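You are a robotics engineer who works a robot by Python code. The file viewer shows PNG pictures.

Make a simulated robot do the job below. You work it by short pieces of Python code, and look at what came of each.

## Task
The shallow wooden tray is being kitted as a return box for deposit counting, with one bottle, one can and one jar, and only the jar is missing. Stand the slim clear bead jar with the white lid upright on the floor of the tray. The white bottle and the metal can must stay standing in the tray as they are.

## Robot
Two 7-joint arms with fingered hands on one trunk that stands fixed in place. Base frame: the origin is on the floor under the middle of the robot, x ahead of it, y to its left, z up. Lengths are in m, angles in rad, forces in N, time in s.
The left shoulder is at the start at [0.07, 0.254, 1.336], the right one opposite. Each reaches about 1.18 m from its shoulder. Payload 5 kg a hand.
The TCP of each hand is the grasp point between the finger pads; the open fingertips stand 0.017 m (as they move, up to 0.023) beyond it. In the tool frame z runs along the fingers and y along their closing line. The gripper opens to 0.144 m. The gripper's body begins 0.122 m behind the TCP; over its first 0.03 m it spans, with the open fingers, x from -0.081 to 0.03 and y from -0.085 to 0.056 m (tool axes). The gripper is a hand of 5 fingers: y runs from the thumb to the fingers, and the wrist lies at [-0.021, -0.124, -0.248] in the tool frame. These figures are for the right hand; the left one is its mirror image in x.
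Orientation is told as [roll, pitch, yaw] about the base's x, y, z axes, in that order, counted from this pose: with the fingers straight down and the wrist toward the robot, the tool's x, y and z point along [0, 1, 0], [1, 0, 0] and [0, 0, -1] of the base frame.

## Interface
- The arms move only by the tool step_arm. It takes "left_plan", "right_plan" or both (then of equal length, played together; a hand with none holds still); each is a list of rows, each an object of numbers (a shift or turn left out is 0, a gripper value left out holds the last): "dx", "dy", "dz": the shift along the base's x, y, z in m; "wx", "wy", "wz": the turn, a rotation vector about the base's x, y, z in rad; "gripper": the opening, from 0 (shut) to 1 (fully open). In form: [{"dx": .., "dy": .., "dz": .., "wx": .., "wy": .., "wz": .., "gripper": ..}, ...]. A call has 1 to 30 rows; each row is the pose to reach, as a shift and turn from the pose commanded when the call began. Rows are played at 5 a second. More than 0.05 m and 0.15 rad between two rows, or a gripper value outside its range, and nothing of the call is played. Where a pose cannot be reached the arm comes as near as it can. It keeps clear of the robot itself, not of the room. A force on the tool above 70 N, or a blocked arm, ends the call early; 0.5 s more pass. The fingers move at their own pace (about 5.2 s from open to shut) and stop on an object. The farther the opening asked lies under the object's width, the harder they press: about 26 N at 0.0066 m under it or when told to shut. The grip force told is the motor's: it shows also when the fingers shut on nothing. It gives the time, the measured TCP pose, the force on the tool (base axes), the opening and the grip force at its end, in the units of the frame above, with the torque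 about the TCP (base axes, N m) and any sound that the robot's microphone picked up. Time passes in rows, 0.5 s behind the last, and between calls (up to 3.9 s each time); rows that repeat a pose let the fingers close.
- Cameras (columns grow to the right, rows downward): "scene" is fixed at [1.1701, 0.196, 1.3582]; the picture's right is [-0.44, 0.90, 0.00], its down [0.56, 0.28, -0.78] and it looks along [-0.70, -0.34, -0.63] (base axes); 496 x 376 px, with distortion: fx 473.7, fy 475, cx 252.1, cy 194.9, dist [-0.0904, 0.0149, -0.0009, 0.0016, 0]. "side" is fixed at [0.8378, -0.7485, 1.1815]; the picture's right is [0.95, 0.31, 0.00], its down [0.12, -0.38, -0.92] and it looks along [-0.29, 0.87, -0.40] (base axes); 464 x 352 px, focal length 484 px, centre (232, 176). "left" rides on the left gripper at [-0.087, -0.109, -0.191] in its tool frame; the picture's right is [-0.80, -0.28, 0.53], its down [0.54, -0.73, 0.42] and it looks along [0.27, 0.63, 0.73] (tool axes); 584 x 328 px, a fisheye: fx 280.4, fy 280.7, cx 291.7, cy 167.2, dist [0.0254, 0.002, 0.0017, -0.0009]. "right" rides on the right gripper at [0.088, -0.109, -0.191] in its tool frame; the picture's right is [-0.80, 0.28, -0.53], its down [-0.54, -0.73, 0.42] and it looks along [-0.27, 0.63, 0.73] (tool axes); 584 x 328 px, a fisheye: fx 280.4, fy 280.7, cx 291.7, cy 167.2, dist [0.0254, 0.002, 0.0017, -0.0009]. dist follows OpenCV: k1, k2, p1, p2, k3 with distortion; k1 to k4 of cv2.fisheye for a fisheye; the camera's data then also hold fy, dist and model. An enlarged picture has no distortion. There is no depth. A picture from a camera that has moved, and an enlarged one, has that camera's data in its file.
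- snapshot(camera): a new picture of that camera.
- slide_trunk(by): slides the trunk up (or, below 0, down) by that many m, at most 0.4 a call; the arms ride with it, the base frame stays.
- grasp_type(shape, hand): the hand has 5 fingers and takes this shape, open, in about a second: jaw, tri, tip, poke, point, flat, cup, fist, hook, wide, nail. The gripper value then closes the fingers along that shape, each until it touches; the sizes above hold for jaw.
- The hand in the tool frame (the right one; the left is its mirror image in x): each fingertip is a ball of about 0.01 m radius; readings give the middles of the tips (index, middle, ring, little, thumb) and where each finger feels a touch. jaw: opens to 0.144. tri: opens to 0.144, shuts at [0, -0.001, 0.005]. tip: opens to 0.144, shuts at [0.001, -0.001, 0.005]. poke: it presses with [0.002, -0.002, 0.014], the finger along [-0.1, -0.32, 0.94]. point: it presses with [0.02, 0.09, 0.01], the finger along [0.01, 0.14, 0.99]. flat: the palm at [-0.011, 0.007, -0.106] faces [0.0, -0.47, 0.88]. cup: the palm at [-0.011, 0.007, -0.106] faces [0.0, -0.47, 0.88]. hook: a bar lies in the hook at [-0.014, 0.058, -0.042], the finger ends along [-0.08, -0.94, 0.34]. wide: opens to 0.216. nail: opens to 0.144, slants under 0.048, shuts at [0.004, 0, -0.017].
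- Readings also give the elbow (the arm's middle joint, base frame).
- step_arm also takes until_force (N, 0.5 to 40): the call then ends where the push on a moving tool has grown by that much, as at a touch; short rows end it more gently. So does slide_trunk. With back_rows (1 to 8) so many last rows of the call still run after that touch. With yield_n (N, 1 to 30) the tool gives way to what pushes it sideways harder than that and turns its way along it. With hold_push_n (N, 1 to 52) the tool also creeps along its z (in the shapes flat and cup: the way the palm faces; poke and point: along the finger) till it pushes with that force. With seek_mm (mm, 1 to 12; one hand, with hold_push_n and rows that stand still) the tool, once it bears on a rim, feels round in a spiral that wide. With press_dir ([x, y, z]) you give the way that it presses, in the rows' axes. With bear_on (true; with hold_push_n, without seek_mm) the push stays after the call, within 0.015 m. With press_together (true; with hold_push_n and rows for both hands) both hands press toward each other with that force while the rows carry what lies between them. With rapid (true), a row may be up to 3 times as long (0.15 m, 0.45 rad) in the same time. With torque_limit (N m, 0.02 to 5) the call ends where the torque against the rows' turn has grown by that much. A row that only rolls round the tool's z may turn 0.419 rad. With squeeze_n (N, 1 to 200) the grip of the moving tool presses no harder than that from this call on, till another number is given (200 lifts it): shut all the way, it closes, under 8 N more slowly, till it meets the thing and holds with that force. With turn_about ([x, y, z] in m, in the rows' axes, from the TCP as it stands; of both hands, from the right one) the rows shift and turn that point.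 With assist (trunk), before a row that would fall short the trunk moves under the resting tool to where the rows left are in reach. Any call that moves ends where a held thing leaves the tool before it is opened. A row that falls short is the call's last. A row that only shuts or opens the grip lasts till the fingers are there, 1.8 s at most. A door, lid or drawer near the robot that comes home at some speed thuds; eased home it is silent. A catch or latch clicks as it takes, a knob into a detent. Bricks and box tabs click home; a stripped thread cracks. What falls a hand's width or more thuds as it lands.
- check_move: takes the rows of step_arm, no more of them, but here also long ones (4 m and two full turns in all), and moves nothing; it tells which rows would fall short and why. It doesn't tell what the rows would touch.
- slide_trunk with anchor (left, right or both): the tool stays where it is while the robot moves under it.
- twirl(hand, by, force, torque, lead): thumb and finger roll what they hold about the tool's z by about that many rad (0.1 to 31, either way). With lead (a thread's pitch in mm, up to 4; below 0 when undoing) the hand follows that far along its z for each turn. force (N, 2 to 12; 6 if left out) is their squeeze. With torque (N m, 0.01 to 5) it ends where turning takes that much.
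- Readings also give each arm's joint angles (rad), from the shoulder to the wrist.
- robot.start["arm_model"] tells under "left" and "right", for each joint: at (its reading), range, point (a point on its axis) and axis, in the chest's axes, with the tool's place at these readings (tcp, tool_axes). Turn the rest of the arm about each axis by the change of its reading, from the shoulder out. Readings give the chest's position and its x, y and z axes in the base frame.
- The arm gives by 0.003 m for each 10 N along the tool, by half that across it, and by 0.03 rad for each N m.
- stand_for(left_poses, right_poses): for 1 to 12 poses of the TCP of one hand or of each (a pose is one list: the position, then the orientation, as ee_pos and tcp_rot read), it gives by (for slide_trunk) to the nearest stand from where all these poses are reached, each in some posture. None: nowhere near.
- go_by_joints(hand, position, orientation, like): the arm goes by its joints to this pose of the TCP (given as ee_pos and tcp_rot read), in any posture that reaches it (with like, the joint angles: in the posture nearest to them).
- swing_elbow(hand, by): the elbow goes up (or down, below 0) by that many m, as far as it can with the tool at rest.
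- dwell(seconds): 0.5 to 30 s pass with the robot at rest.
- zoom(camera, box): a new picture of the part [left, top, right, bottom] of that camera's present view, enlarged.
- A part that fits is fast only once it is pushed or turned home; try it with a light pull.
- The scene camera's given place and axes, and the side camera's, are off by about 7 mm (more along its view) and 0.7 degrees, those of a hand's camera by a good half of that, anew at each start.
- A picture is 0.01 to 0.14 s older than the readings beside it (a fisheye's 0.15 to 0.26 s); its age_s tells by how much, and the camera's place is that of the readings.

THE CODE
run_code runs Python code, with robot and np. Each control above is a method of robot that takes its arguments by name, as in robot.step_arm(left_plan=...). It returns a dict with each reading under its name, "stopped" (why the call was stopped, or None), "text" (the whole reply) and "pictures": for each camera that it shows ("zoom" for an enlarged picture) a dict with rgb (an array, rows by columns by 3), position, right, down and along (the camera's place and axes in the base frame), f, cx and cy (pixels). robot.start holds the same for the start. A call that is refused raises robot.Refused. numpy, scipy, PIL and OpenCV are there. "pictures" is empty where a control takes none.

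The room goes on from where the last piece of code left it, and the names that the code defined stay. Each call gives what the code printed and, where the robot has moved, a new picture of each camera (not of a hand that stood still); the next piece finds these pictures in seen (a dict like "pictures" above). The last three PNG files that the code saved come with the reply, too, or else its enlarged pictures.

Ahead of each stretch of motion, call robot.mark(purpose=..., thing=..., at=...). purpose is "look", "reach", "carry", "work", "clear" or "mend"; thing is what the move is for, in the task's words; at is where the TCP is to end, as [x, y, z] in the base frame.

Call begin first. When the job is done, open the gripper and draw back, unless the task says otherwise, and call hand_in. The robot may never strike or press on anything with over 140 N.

Request:
begin()

```text
The code runs in /workdir/runs/start0.
t: 0.0
left_ee_pos: [0.7571, 0.2026, 0.94]
left_tcp_rot: [0.002, 0.002, 0.001]
left_force: [-0.3, -0.5, -1.1]
left_moment: [0.0, -0.04, 0.0]
left_grip_width: 0.1433
left_finger_force: 0.1
left_shape: jaw
left_fingertips: [[-0.0097, 0.0809, 0.005], [0.0158, 0.0823, 0.006], [0.0387, 0.083, -0.0003], [0.0605, 0.0801, -0.0257], [-0.0001, -0.0832, 0.0033]]
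left_joint angles: [0.452, 0.243, -0.262, 1.911, 0.178, -1.653, 0.325]
left_elbow: [0.2995, 0.3577, 0.9389]
right_ee_pos: [0.6045, -0.3565, 0.9981]
right_tcp_rot: [0.001, 0.001, 0.0]
right_force: [0.3, -0.9, -0.4]
right_moment: [-0.03, 0.01, -0.01]
right_grip_width: 0.1439
right_finger_force: 0.2
right_shape: jaw
right_fingertips: [[0.0091, 0.0805, 0.0047], [-0.0155, 0.0814, 0.0054], [-0.0396, 0.0835, 0.0002], [-0.0611, 0.081, -0.0258], [-0.0013, -0.0823, 0.0039]]
right_joint angles: [0.276, 1.03, -0.278, 2.302, 0.735, -1.468, 0.749]
right_elbow: [0.1708, -0.6494, 1.1037]
trunk travel left (down, up): [-0.434, 0.506]
chest position: [0.007, -0.0014, 1.3363]
chest axes: [[1.0, -0.0002, -0.0046], [0.0002, 1.0, 0.0012], [0.0046, -0.0012, 1.0]]
at 0 s; pictures: scene, right, left, side
```

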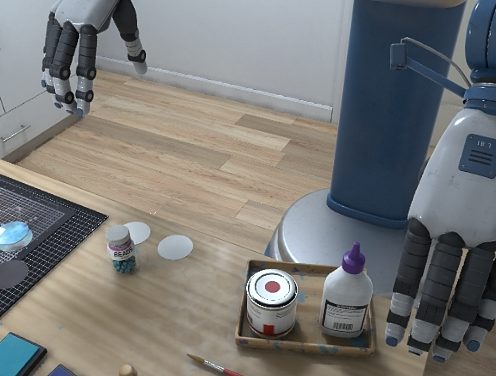

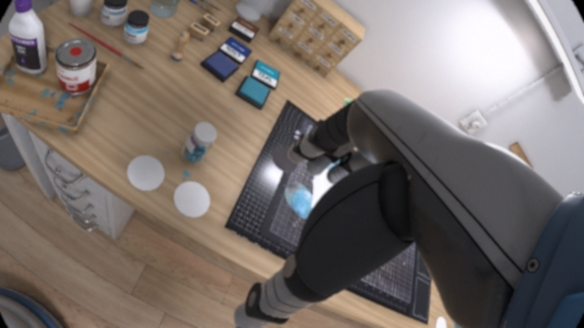

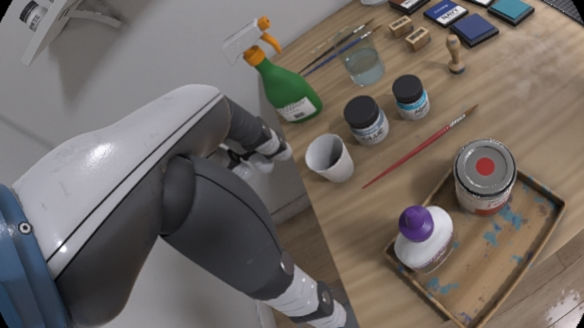

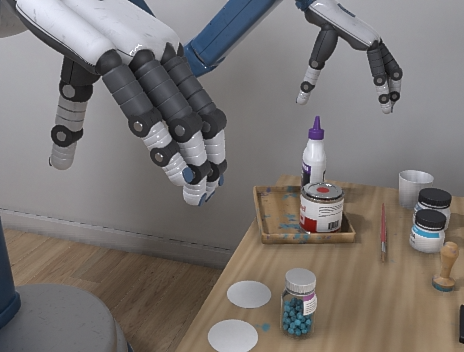

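```python
import numpy as np, cv2, json
from PIL import Image
S=robot.start
print(S.keys())
for k,p in S['pictures'].items():
    print(k,{a:(b if a!='rgb' else b.shape) for a,b in p.items()})
print(S['arm_model'])
def up(p,name,s=2):
    Image.fromarray(p['rgb']).resize((p['rgb'].shape[1]*s,p['rgb'].shape[0]*s),Image.LANCZOS).save(name)
up(S['pictures']['scene'],'a.png',3)
up(S['pictures']['side'],'b.png',3)
up(S['pictures']['right'],'c.png',3)
```

```text
dict_keys(['stopped', 'text', 't', 'left_ee_pos', 'left_tcp_rot', 'left_force', 'left_moment', 'left_grip_width', 'left_finger_force', 'left_shape', 'left_fingertips', 'left_joint angles', 'left_elbow', 'right_ee_pos', 'right_tcp_rot', 'right_force', 'right_moment', 'right_grip_width', 'right_finger_force', 'right_shape', 'right_fingertips', 'right_joint angles', 'right_elbow', 'trunk travel left (down, up)', 'chest position', 'chest axes', 'pictures', 'arm_model'])
scene {'position': array([1.1701, 0.196 , 1.3582]), 'right': array([-0.4413,  0.8974,  0.    ]), 'down': array([ 0.5644,  0.2776, -0.7775]), 'along': array([-0.6977, -0.3431, -0.6289]), 'f': 473.7, 'cx': 252.1, 'cy': 194.9, 'fy': 475.0, 'dist': array([-0.0904,  0.0149, -0.0009,  0.0016,  0.    ]), 'model': 'radial', 'age_s': 0.039, 'rgb': (376, 496, 3)}
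right {'position': array([ 0.4954, -0.2677,  1.1877]), 'right': array([ 0.2839, -0.7964,  0.534 ]), 'down': array([-0.7261, -0.5422, -0.4228]), 'along': array([ 0.6264, -0.2677, -0.7321]), 'f': 280.4, 'cx': 291.7, 'cy': 167.2, 'fy': 280.7, 'dist': array([ 0.0254,  0.002 ,  0.0017, -0.0009]), 'model': 'fisheye', 'age_s': 0.214, 'rgb': (328, 584, 3)}
left {'position': array([0.6491, 0.1139, 1.1313]), 'right': array([-0.2869, -0.7958, -0.5332]), 'down': array([-0.7254,  0.544 , -0.4217]), 'along': array([ 0.6258,  0.2659, -0.7333]), 'f': 280.4, 'cx': 291.7, 'cy': 167.2, 'fy': 280.7, 'dist': array([ 0.0254,  0.002 ,  0.0017, -0.0009]), 'model': 'fisheye', 'age_s': 0.189, 'rgb': (328, 584, 3)}
side {'position': array([ 0.8378, -0.7485,  1.1815]), 'right': array([0.95  , 0.3123, 0.    ]), 'down': array([ 0.1235, -0.3757, -0.9185]), 'along': array([-0.2868,  0.8725, -0.3955]), 'f': 483.6, 'cx': 232.0, 'cy': 176.0, 'age_s': 0.026, 'rgb': (352, 464, 3)}
{'left': {'at': [0.45256, 0.24243, -0.2625, 1.91061, 0.17837, -1.6523, 0.32446], 'range': [[-1.15192, 2.96706], [-0.40143, 2.56563], [-2.56563, 2.56563], [0.03491, 2.51327], [-2.86234, 2.86234], [-2.00713, 2.00713], [-3.00197, 3.00197]], 'point': [[0.0638, 0.1733, 0.0005], [0.0638, 0.2554, 0.0004], [0.124, 0.2889, -0.1219], [0.2958, 0.3584, -0.3944], [0.4172, 0.3196, -0.3304], [0.6229, 0.2265, -0.1425], [0.6564, 0.2264, -0.1861]], 'axis': [[0.0, -1.0, 0.0012], [0.8973, 0.0005, 0.4414], [-0.4285, -0.239, 0.8714], [-0.1306, -0.9379, -0.3214], [-0.7001, 0.3168, -0.6399], [-0.2531, -0.9481, -0.1924], [-0.6084, 0.0013, 0.7936]], 'slides': [False, False, False, False, False, False, False], 'tcp': [0.7492, 0.2048, -0.3896], 'tool_axes': [[0.0002, 1.0, -0.0016], [1.0, -0.0002, 0.0082], [0.0082, -0.0016, -1.0]]}, 'right': {'at': [0.27629,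 1.02974, -0.27838, 2.30261, 0.73566, -1.46747, 0.74927], 'range': [[-1.15192, 2.96706], [-0.40143, 2.56563], [-2.56563, 2.56563], [0.03491, 2.51327], [-2.86234, 2.86234], [-2.00713, 2.00713], [-3.00197, 3.00197]], 'point': [[0.0638, -0.17, 0.0009], [0.0638, -0.2521, 0.001], [0.0839, -0.3725, -0.0683], [0.1654, -0.6485, -0.2287], [0.2809, -0.5738, -0.1909], [0.4691, -0.3745, -0.0852], [0.5025, -0.3746, -0.1288]], 'axis': [[0.0, -1.0, 0.0012], [-0.9608, -0.0003, -0.2772], [0.1428, -0.8578, -0.4938], [0.0355, -0.4942, 0.8686], [0.6404, 0.6785, 0.3598], [0.5411, -0.7311, 0.4155], [0.6081, -0.001, -0.7938]], 'slides': [False, False, False, False, False, False, False], 'tcp': [0.5953, -0.3536, -0.3325], 'tool_axes': [[-0.0007, 1.0, -0.0018], [1.0, 0.0007, 0.0079], [0.0079, -0.0018, -1.0]]}}
at 0 s; pictures: a.png, b.png, c.png
```

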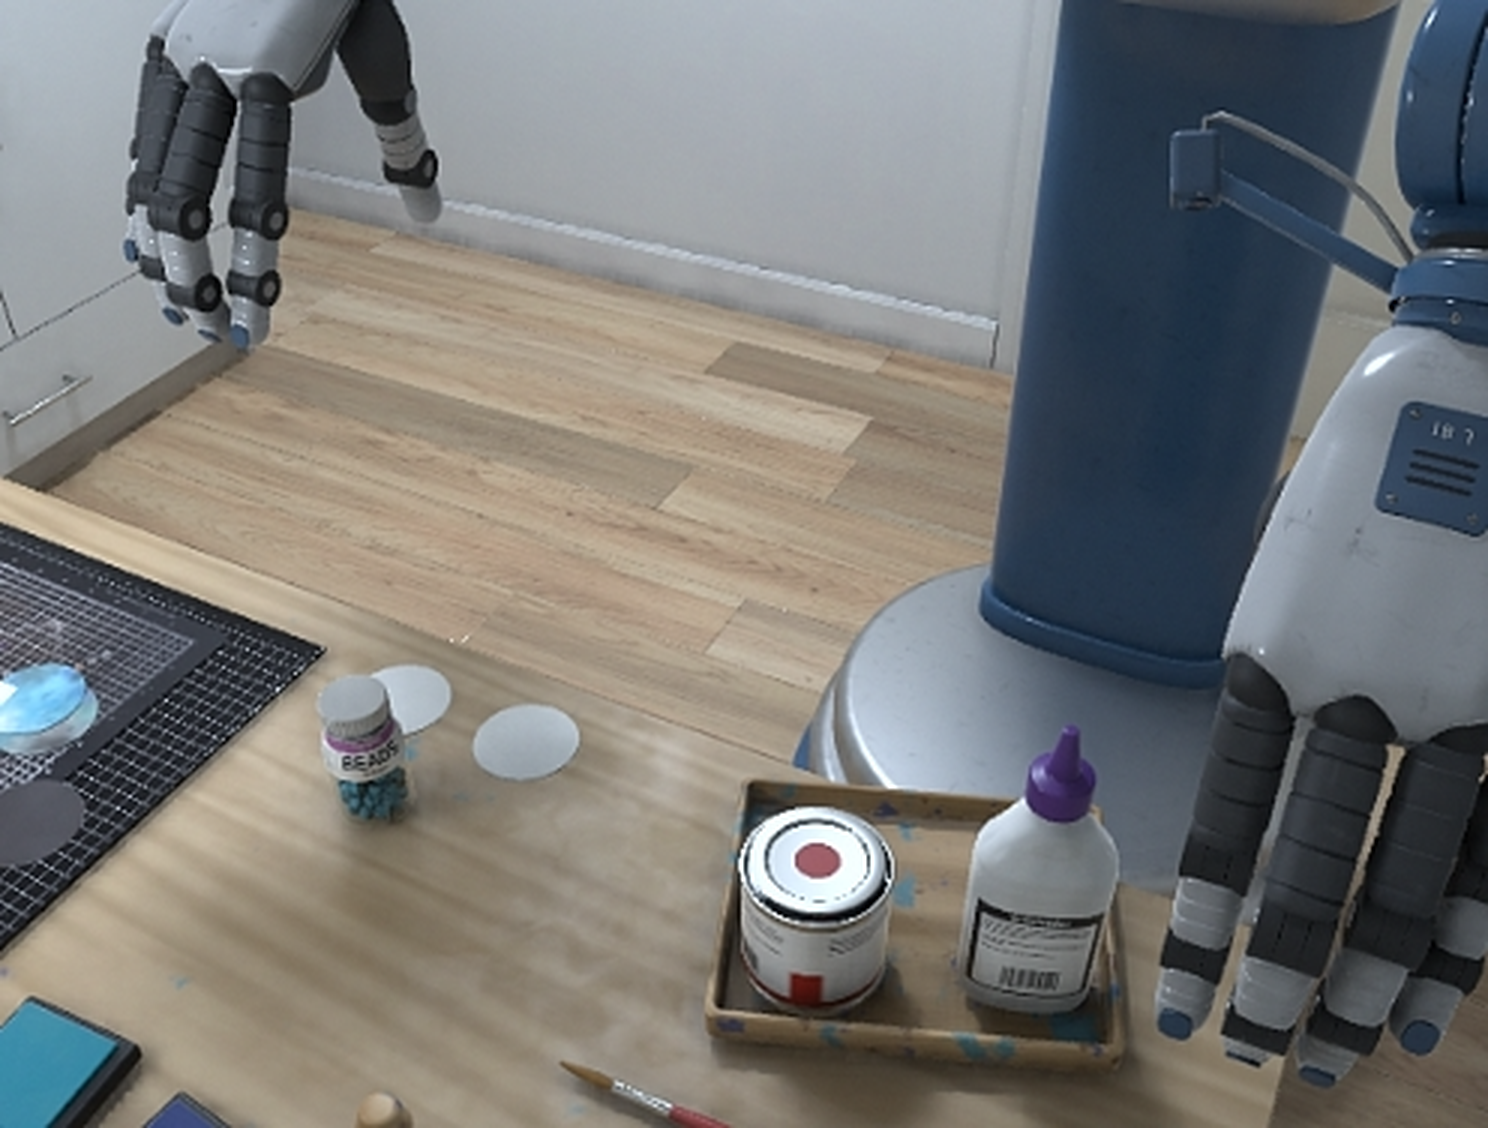

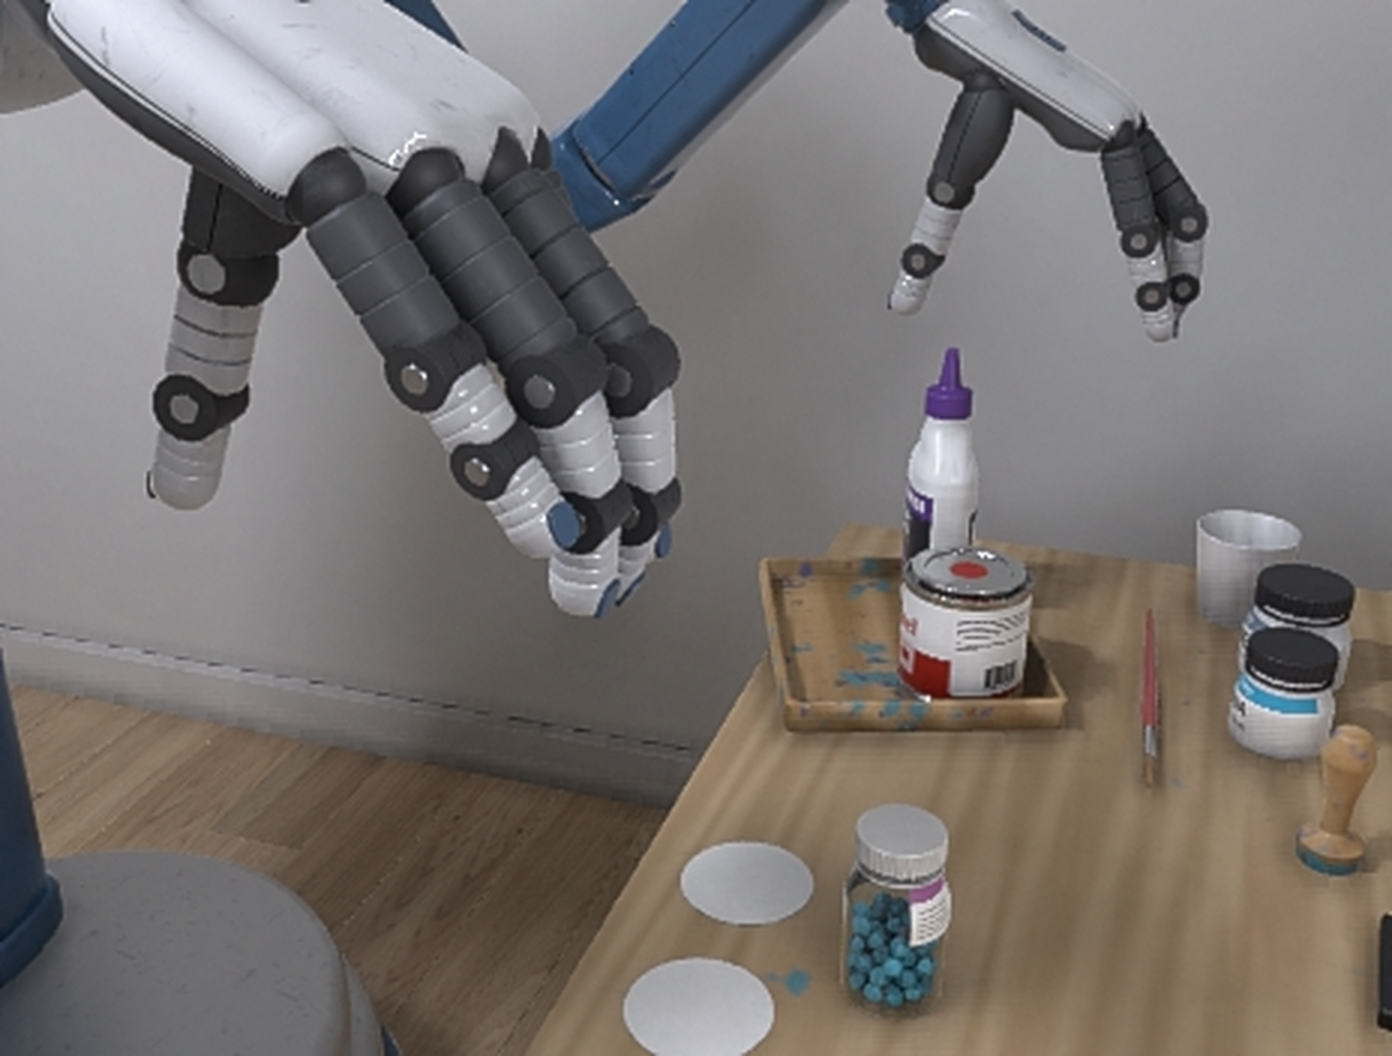

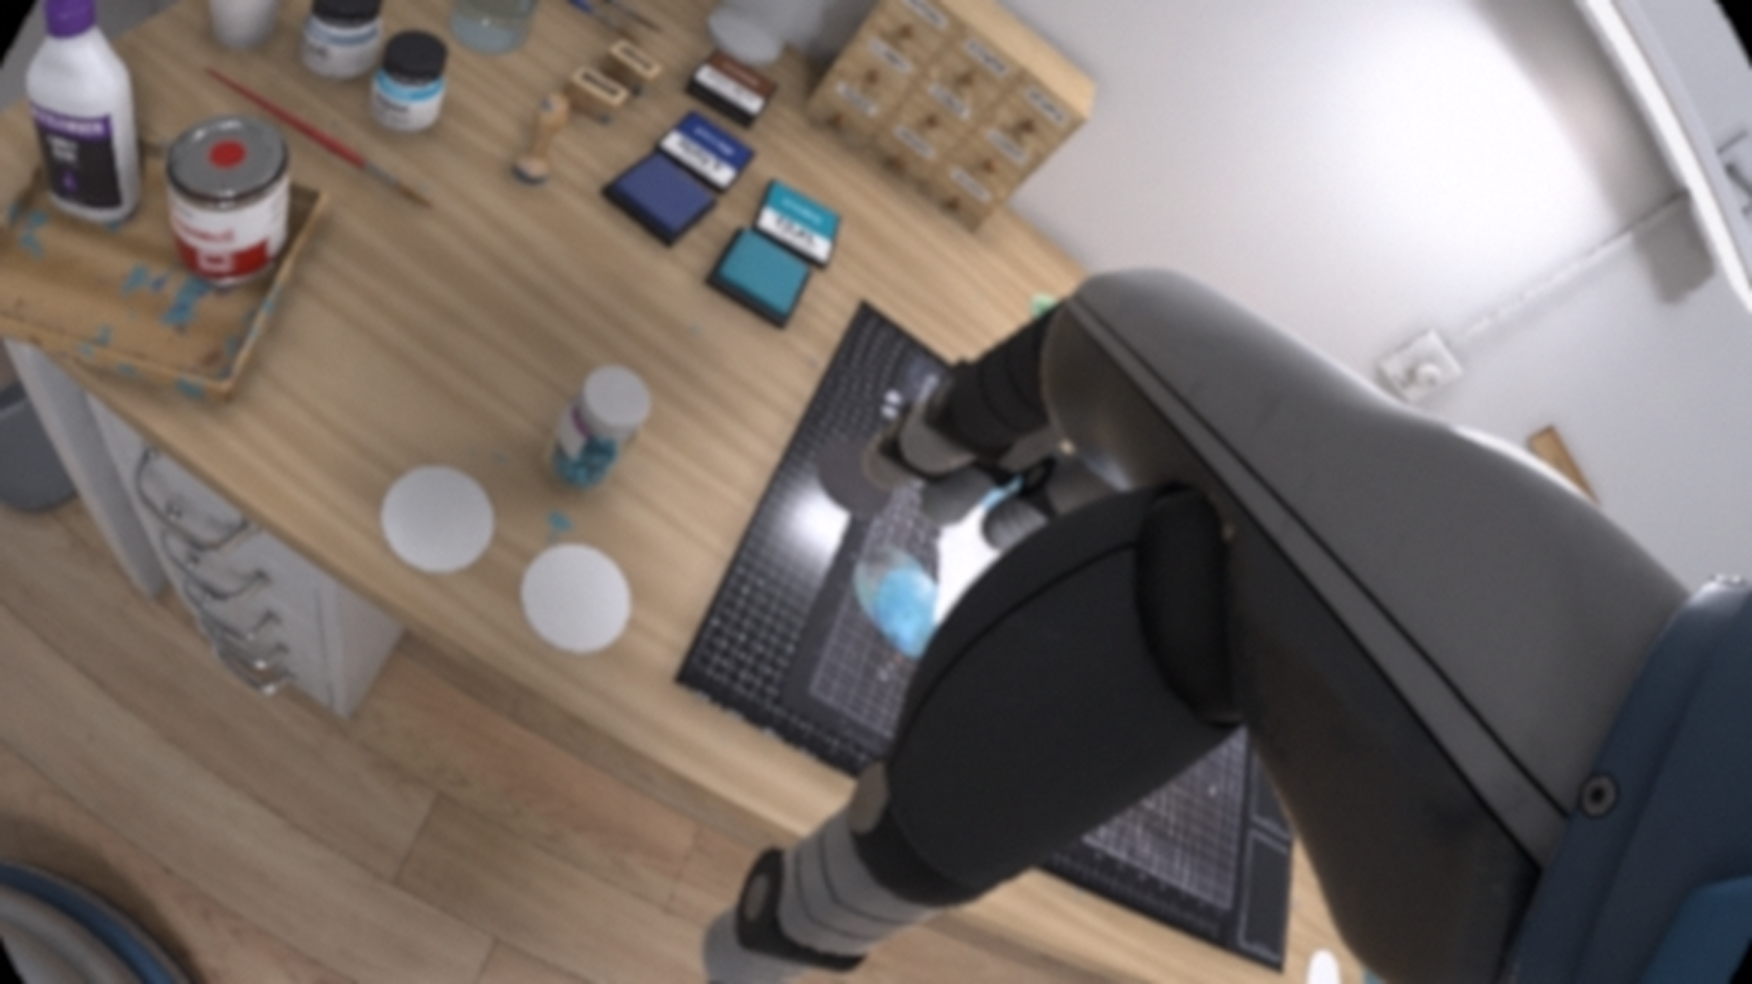

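```python
Z={}
def zoom(cam,box,name):
    r=robot.zoom(camera=cam,box=box)
    p=r['pictures']['zoom']; Z[name]=p
    Image.fromarray(p['rgb']).save(name+'.png')
    print(name,{a:(b if a!='rgb' else b.shape) for a,b in p.items()})
    return p
zoom('scene',[85,205,205,295],'sc_jar')
zoom('side',[200,250,335,352],'sd_jar')
zoom('right',[115,110,245,225],'r_jar');
```

```text
sc_jar {'position': array([1.1701, 0.196 , 1.3582]), 'right': array([-0.4413,  0.8974,  0.    ]), 'down': array([ 0.5644,  0.2776, -0.7775]), 'along': array([-0.6977, -0.3431, -0.6289]), 'f': 1911.3, 'cx': 686.2, 'cy': -37.9, 'age_s': 0.039, 'rgb': (375, 496, 3)}
sd_jar {'position': array([ 0.8378, -0.7485,  1.1815]), 'right': array([0.95  , 0.3123, 0.    ]), 'down': array([ 0.1235, -0.3757, -0.9185]), 'along': array([-0.2868,  0.8725, -0.3955]), 'f': 1662.0, 'cx': 110.0, 'cy': -252.9, 'age_s': 0.026, 'rgb': (352, 464, 3)}
r_jar {'position': array([ 0.4954, -0.2677,  1.1877]), 'right': array([ 0.2839, -0.7964,  0.534 ]), 'down': array([-0.7261, -0.5422, -0.4228]), 'along': array([ 0.6264, -0.2677, -0.7321]), 'f': 1037.0, 'cx': 758.1, 'cy': 290.6, 'age_s': 0.214, 'rgb': (584, 584, 3)}
at 0 s; pictures: sc_jar.png, sd_jar.png, r_jar.png
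```

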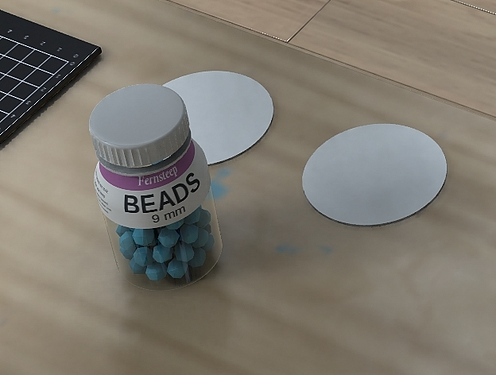

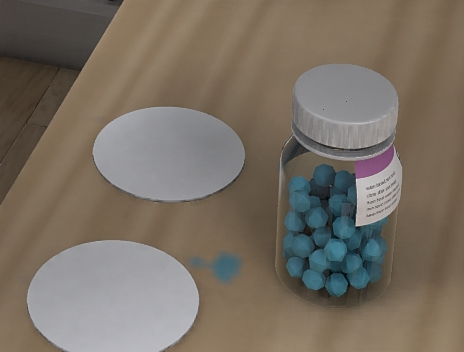

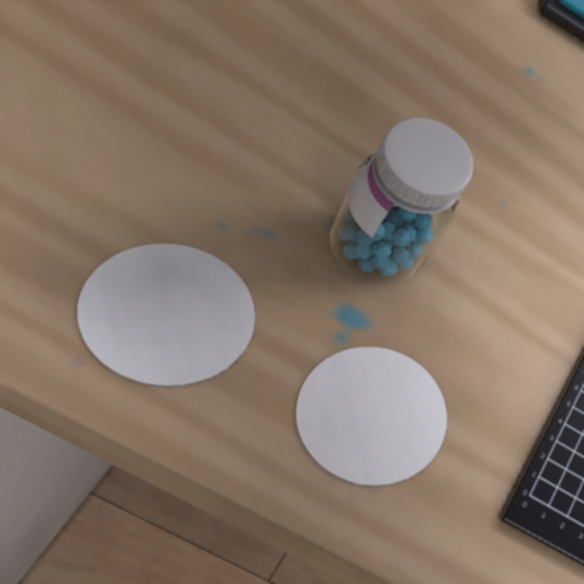

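```python
zoom('scene',[220,235,395,368],'sc_tray')
zoom('side',[225,108,405,250],'sd_tray')
zoom('left',[365,125,584,328],'l_tray');
```

```text
sc_tray {'position': array([1.1701, 0.196 , 1.3582]), 'right': array([-0.4413,  0.8974,  0.    ]), 'down': array([ 0.5644,  0.2776, -0.7775]), 'along': array([-0.6977, -0.3431, -0.6289]), 'f': 1305.7, 'cx': 92.3, 'cy': -110.6, 'age_s': 0.039, 'rgb': (375, 496, 3)}
sd_tray {'position': array([ 0.8378, -0.7485,  1.1815]), 'right': array([0.95  , 0.3123, 0.    ]), 'down': array([ 0.1235, -0.3757, -0.9185]), 'along': array([-0.2868,  0.8725, -0.3955]), 'f': 1198.7, 'cx': 26.3, 'cy': 168.6, 'age_s': 0.026, 'rgb': (352, 464, 3)}
l_tray {'position': array([0.6491, 0.1139, 1.1313]), 'right': array([-0.2869, -0.7958, -0.5332]), 'down': array([-0.7254,  0.544 , -0.4217]), 'along': array([ 0.6258,  0.2659, -0.7333]), 'f': 245.6, 'cx': 57.2, 'cy': 57.2, 'age_s': 0.189, 'rgb': (584, 584, 3)}
at 0 s; pictures: sc_tray.png, sd_tray.png, l_tray.png
```

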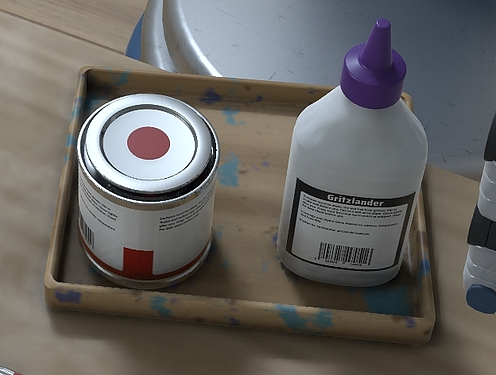

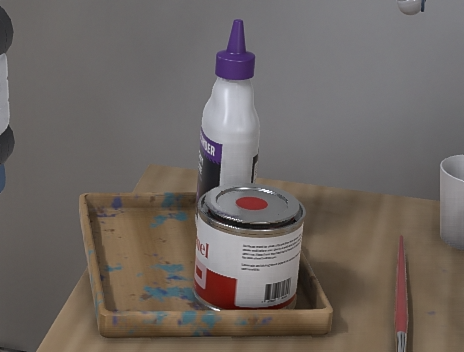

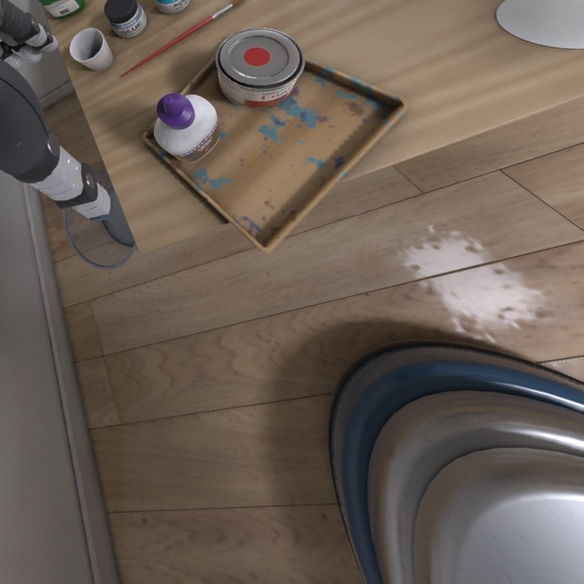

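```python
def ray(p,u,v):
    u=float(u);v=float(v)
    fx=p['f'];fy=p.get('fy',fx)
    K=np.array([[fx,0,p['cx']],[0,fy,p['cy']],[0,0,1]])
    if p.get('model')=='fisheye':
        x,y=cv2.fisheye.undistortPoints(np.array([[[u,v]]]),K,np.array(p['dist']))[0,0]
    elif p.get('model')=='radial':
        x,y=cv2.undistortPoints(np.array([[[u,v]]]),K,np.array(p['dist']))[0,0]
    else: x,y=(u-p['cx'])/fx,(v-p['cy'])/fy
    d=x*p['right']+y*p['down']+p['along']
    return np.array(p['position']),d/np.linalg.norm(d)
def tri(*obs):
    A=np.zeros((3,3));b=np.zeros(3);R=[ray(*o) for o in obs]
    for o,d in R:
        M=np.eye(3)-np.outer(d,d);A+=M;b+=M@o
    X=np.linalg.solve(A,b)
    return X.round(4),[round(float(np.linalg.norm(np.cross(X-o,d))),4) for o,d in R]
def onz(p,u,v,z):
    o,d=ray(p,u,v);return (o+d*(z-o[2])/d[2]).round(4)
def proj(p,X):
    X=np.atleast_2d(np.array(X,float))-p['position']
    c=np.stack([X@p['right'],X@p['down'],X@p['along']],1)
    fx=p['f'];fy=p.get('fy',fx)
    K=np.array([[fx,0,p['cx']],[0,fy,p['cy']],[0,0,1]])
    if p.get('model')=='fisheye':
        return cv2.fisheye.projectPoints(c[None],np.zeros(3),np.zeros(3),K,np.array(p['dist']))[0][0]
    return cv2.projectPoints(c,np.zeros(3),np.zeros(3),K,np.array(p.get('dist',np.zeros(5)),float))[0][:,0]
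print('lid',tri((Z['sc_jar'],137,115),(Z['sd_jar'],346,92),(Z['r_jar'],428,157)))
print('disc1',tri((Z['sc_jar'],375,174),(Z['sd_jar'],169,153),(Z['r_jar'],166,313)))
print('disc2',tri((Z['sd_jar'],113,298),(Z['r_jar'],371,415),(Z['sc_jar'],206,118)))
print('blot',tri((Z['sd_jar'],226,266),(Z['r_jar'],351,317)))
zoom('right',[0,10,125,150],'r_tray')
zoom('left',[380,130,570,328],'l_tray2')
print('can',tri((Z['sc_tray'],147,143),(Z['sd_tray'],251,203),(Z['l_tray'],256,57)))
print('bottle tip',tri((Z['sc_tray'],384,22),(Z['sd_tray'],238,20)))
print('corner near right',tri((Z['sc_tray'],84,69),(Z['sd_tray'],100,314),(Z['l_tray'],406,104)))
print('corner far right',tri((Z['sc_tray'],47,285),(Z['sd_tray'],331,312)))
print('corner near left',tri((Z['sc_tray'],408,95),(Z['sd_tray'],81,195),(Z['l_tray'],267,251)))
print('corner far left',tri((Z['sc_tray'],432,321),(Z['l_tray'],143,137)))
```

```text
lid (array([ 0.7639, -0.2457,  0.8286]), [0.0037, 0.0023, 0.0021])
disc1 (array([ 0.6846, -0.1952,  0.747 ]), [0.0036, 0.003, 0.0014])
disc2 (array([ 0.6895, -0.2851,  0.7473]), [0.003, 0.0015, 0.0031])
blot (array([ 0.7231, -0.254 ,  0.7484]), [0.0013, 0.0013])
r_tray {'position': array([ 0.4954, -0.2677,  1.1877]), 'right': array([ 0.2839, -0.7964,  0.534 ]), 'down': array([-0.7261, -0.5422, -0.4228]), 'along': array([ 0.6264, -0.2677, -0.7321]), 'f': 281.4, 'cx': 603.2, 'cy': 603.2, 'age_s': 0.214, 'rgb': (584, 584, 3)}
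l_tray2 {'position': array([0.6491, 0.1139, 1.1313]), 'right': array([-0.2869, -0.7958, -0.5332]), 'down': array([-0.7254,  0.544 , -0.4217]), 'along': array([ 0.6258,  0.2659, -0.7333]), 'f': 415.6, 'cx': -135.9, 'cy': 124.7, 'age_s': 0.189, 'rgb': (584, 584, 3)}
can (array([0.752 , 0.0198, 0.8271]), [0.0056, 0.0029, 0.0046])
bottle tip (array([0.7182, 0.1264, 0.9275]), [0.0015, 0.0015])
corner near right (array([ 0.6672, -0.0587,  0.7659]), [0.0057, 0.004, 0.0039])
corner far right (array([ 0.8153, -0.0031,  0.7644]), [0.0031, 0.0031])
corner near left (array([0.6016, 0.1244, 0.7656]), [0.007, 0.0041, 0.0069])
corner far left (array([0.7498, 0.1778, 0.7611]), [0.0063, 0.0063])
at 0 s; pictures: r_tray.png, l_tray2.png
```

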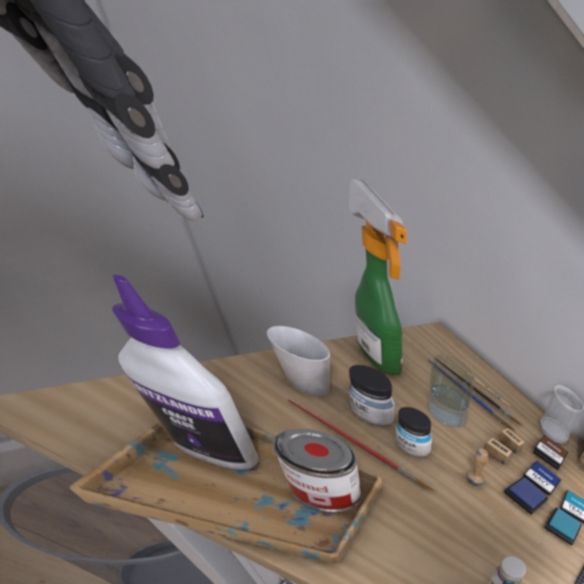

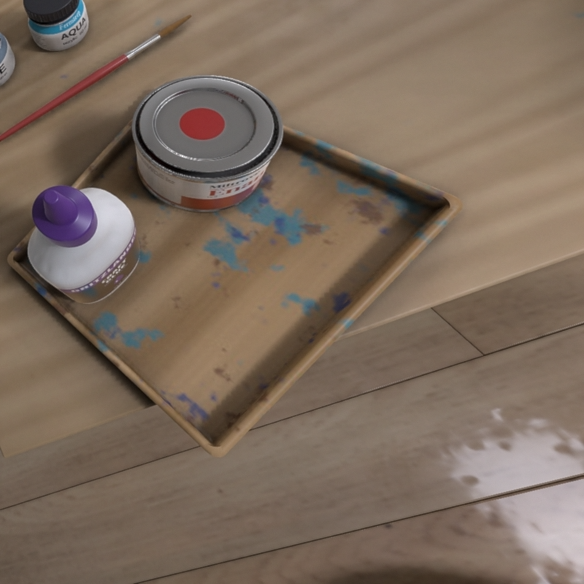

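```python
from scipy.spatial.transform import Rotation as Rot
R0=np.array([[0,1,0],[1,0,0],[0,0,-1.]]).T
def Rtool(rpy): return Rot.from_euler('xyz',rpy).as_matrix()@R0
def tips(r,h): return np.array(r[h+'_ee_pos'])+np.array(r[h+'_fingertips'])@Rtool(r[h+'_tcp_rot']).T
def overlay(p,balls=(),lines=(),name='o.png',s=2):
    im=cv2.resize(np.ascontiguousarray(p['rgb']),None,fx=s,fy=s,interpolation=cv2.INTER_CUBIC)
    for X,r in balls:
        u=proj(p,X)[0];d=(np.array(X)-p['position'])@p['along']
        cv2.circle(im,tuple(int(round(a)) for a in (u+.5)*s-.5),max(1,int(round(r*p['f']/d*s))),(255,0,0),1,cv2.LINE_AA)
    for L in lines:
        u=(proj(p,L)+.5)*s-.5
        cv2.polylines(im,[np.round(u).astype(np.int32)],False,(0,255,0),1,cv2.LINE_AA)
    Image.fromarray(im).save(name)
def zoom(cam,box,name):
    p=robot.zoom(camera=cam,box=box)['pictures']['zoom']; p['cam']=cam; Z[name]=p; return p
TL,TR=tips(S,'left'),tips(S,'right')
B=[(t,0.01) for t in list(TL)+list(TR)]
overlay(zoom('scene',[375,280,496,372],'sc_lh'),B,name='a.png')
overlay(zoom('scene',[30,35,160,130],'sc_rh'),B,name='b.png')
overlay(zoom('side',[285,40,415,135],'sd_lh'),B,name='c.png')
for n in ['sc_lh','sc_rh','sd_lh']: print(n,proj(Z[n],TL if 'lh' in n else TR).round(1)*2)
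```

```text
sc_lh [[  99.2  369.8]
 [ 284.2  452.8]
 [ 470.2  495.2]
 [ 702.8  426.8]
 [ 393.  -363.2]]
sc_rh [[418.2 565. ]
 [330.4 546. ]
 [235.6 506.4]
 [139.4 375. ]
 [831.4 274.2]]
sd_lh [[726.8 506.4]
 [734.6 486.2]
 [742.6 443.6]
 [746.  335.4]
 [122.6 442. ]]
at 0 s; pictures: a.png, b.png, c.png
```

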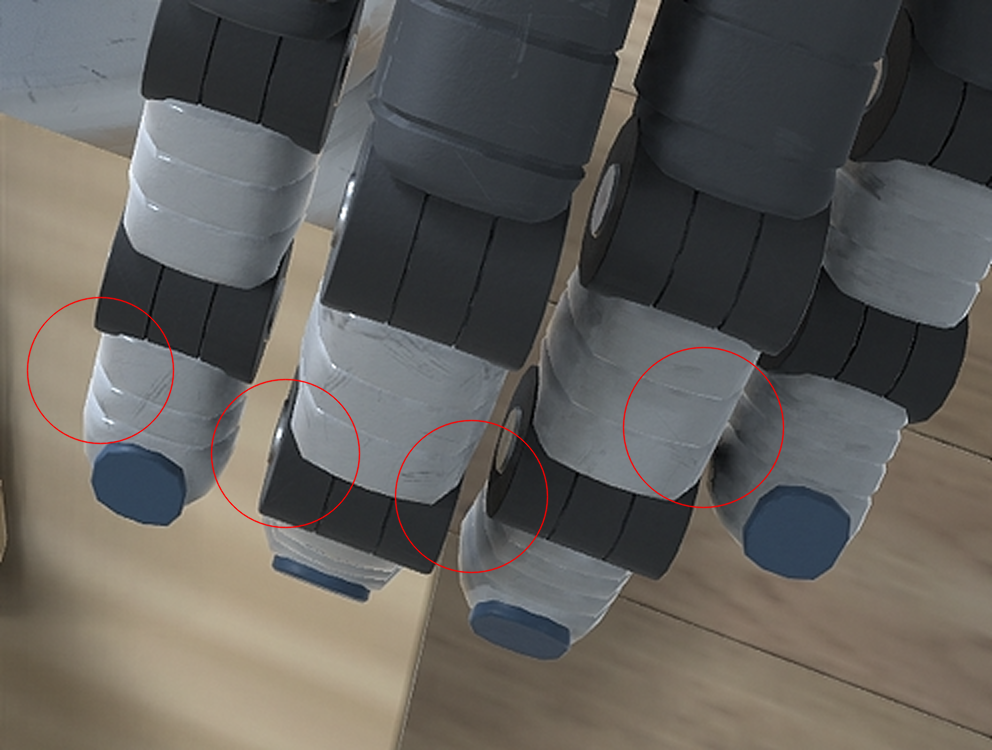

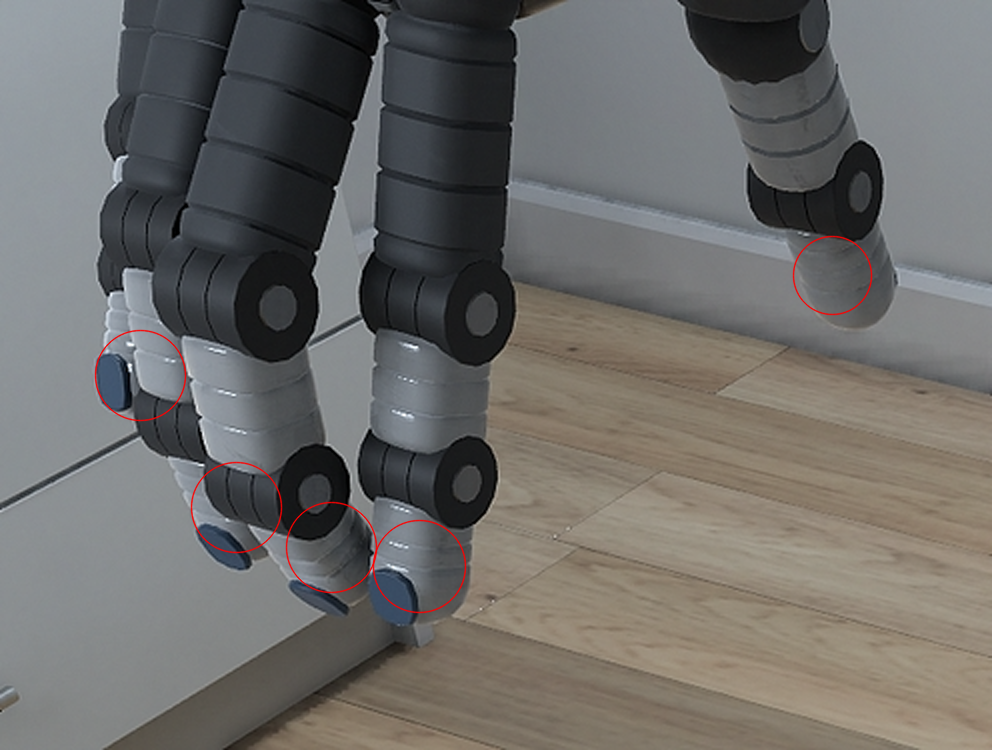

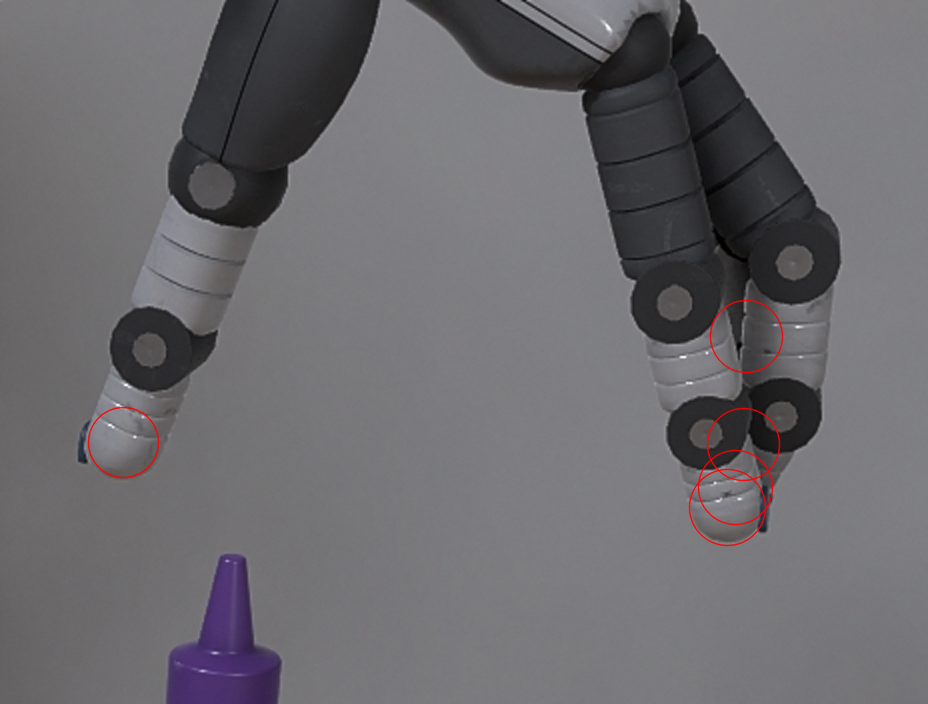

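```python
overlay(zoom('side',[35,90,240,225],'sd_rh'),B,name='a.png')
print(proj(Z['sd_rh'],TR).round(1)*2)
overlay(zoom('left',[440,130,570,250],'l_can'),name='b.png')
overlay(zoom('right',[35,30,125,140],'r_can'),name='c.png')
```

```text
[[798.8 451. ]
 [760.8 501. ]
 [725.  528.2]
 [662.6 445.6]
 [121.8 376. ]]
at 0 s; pictures: a.png, b.png, c.png
```

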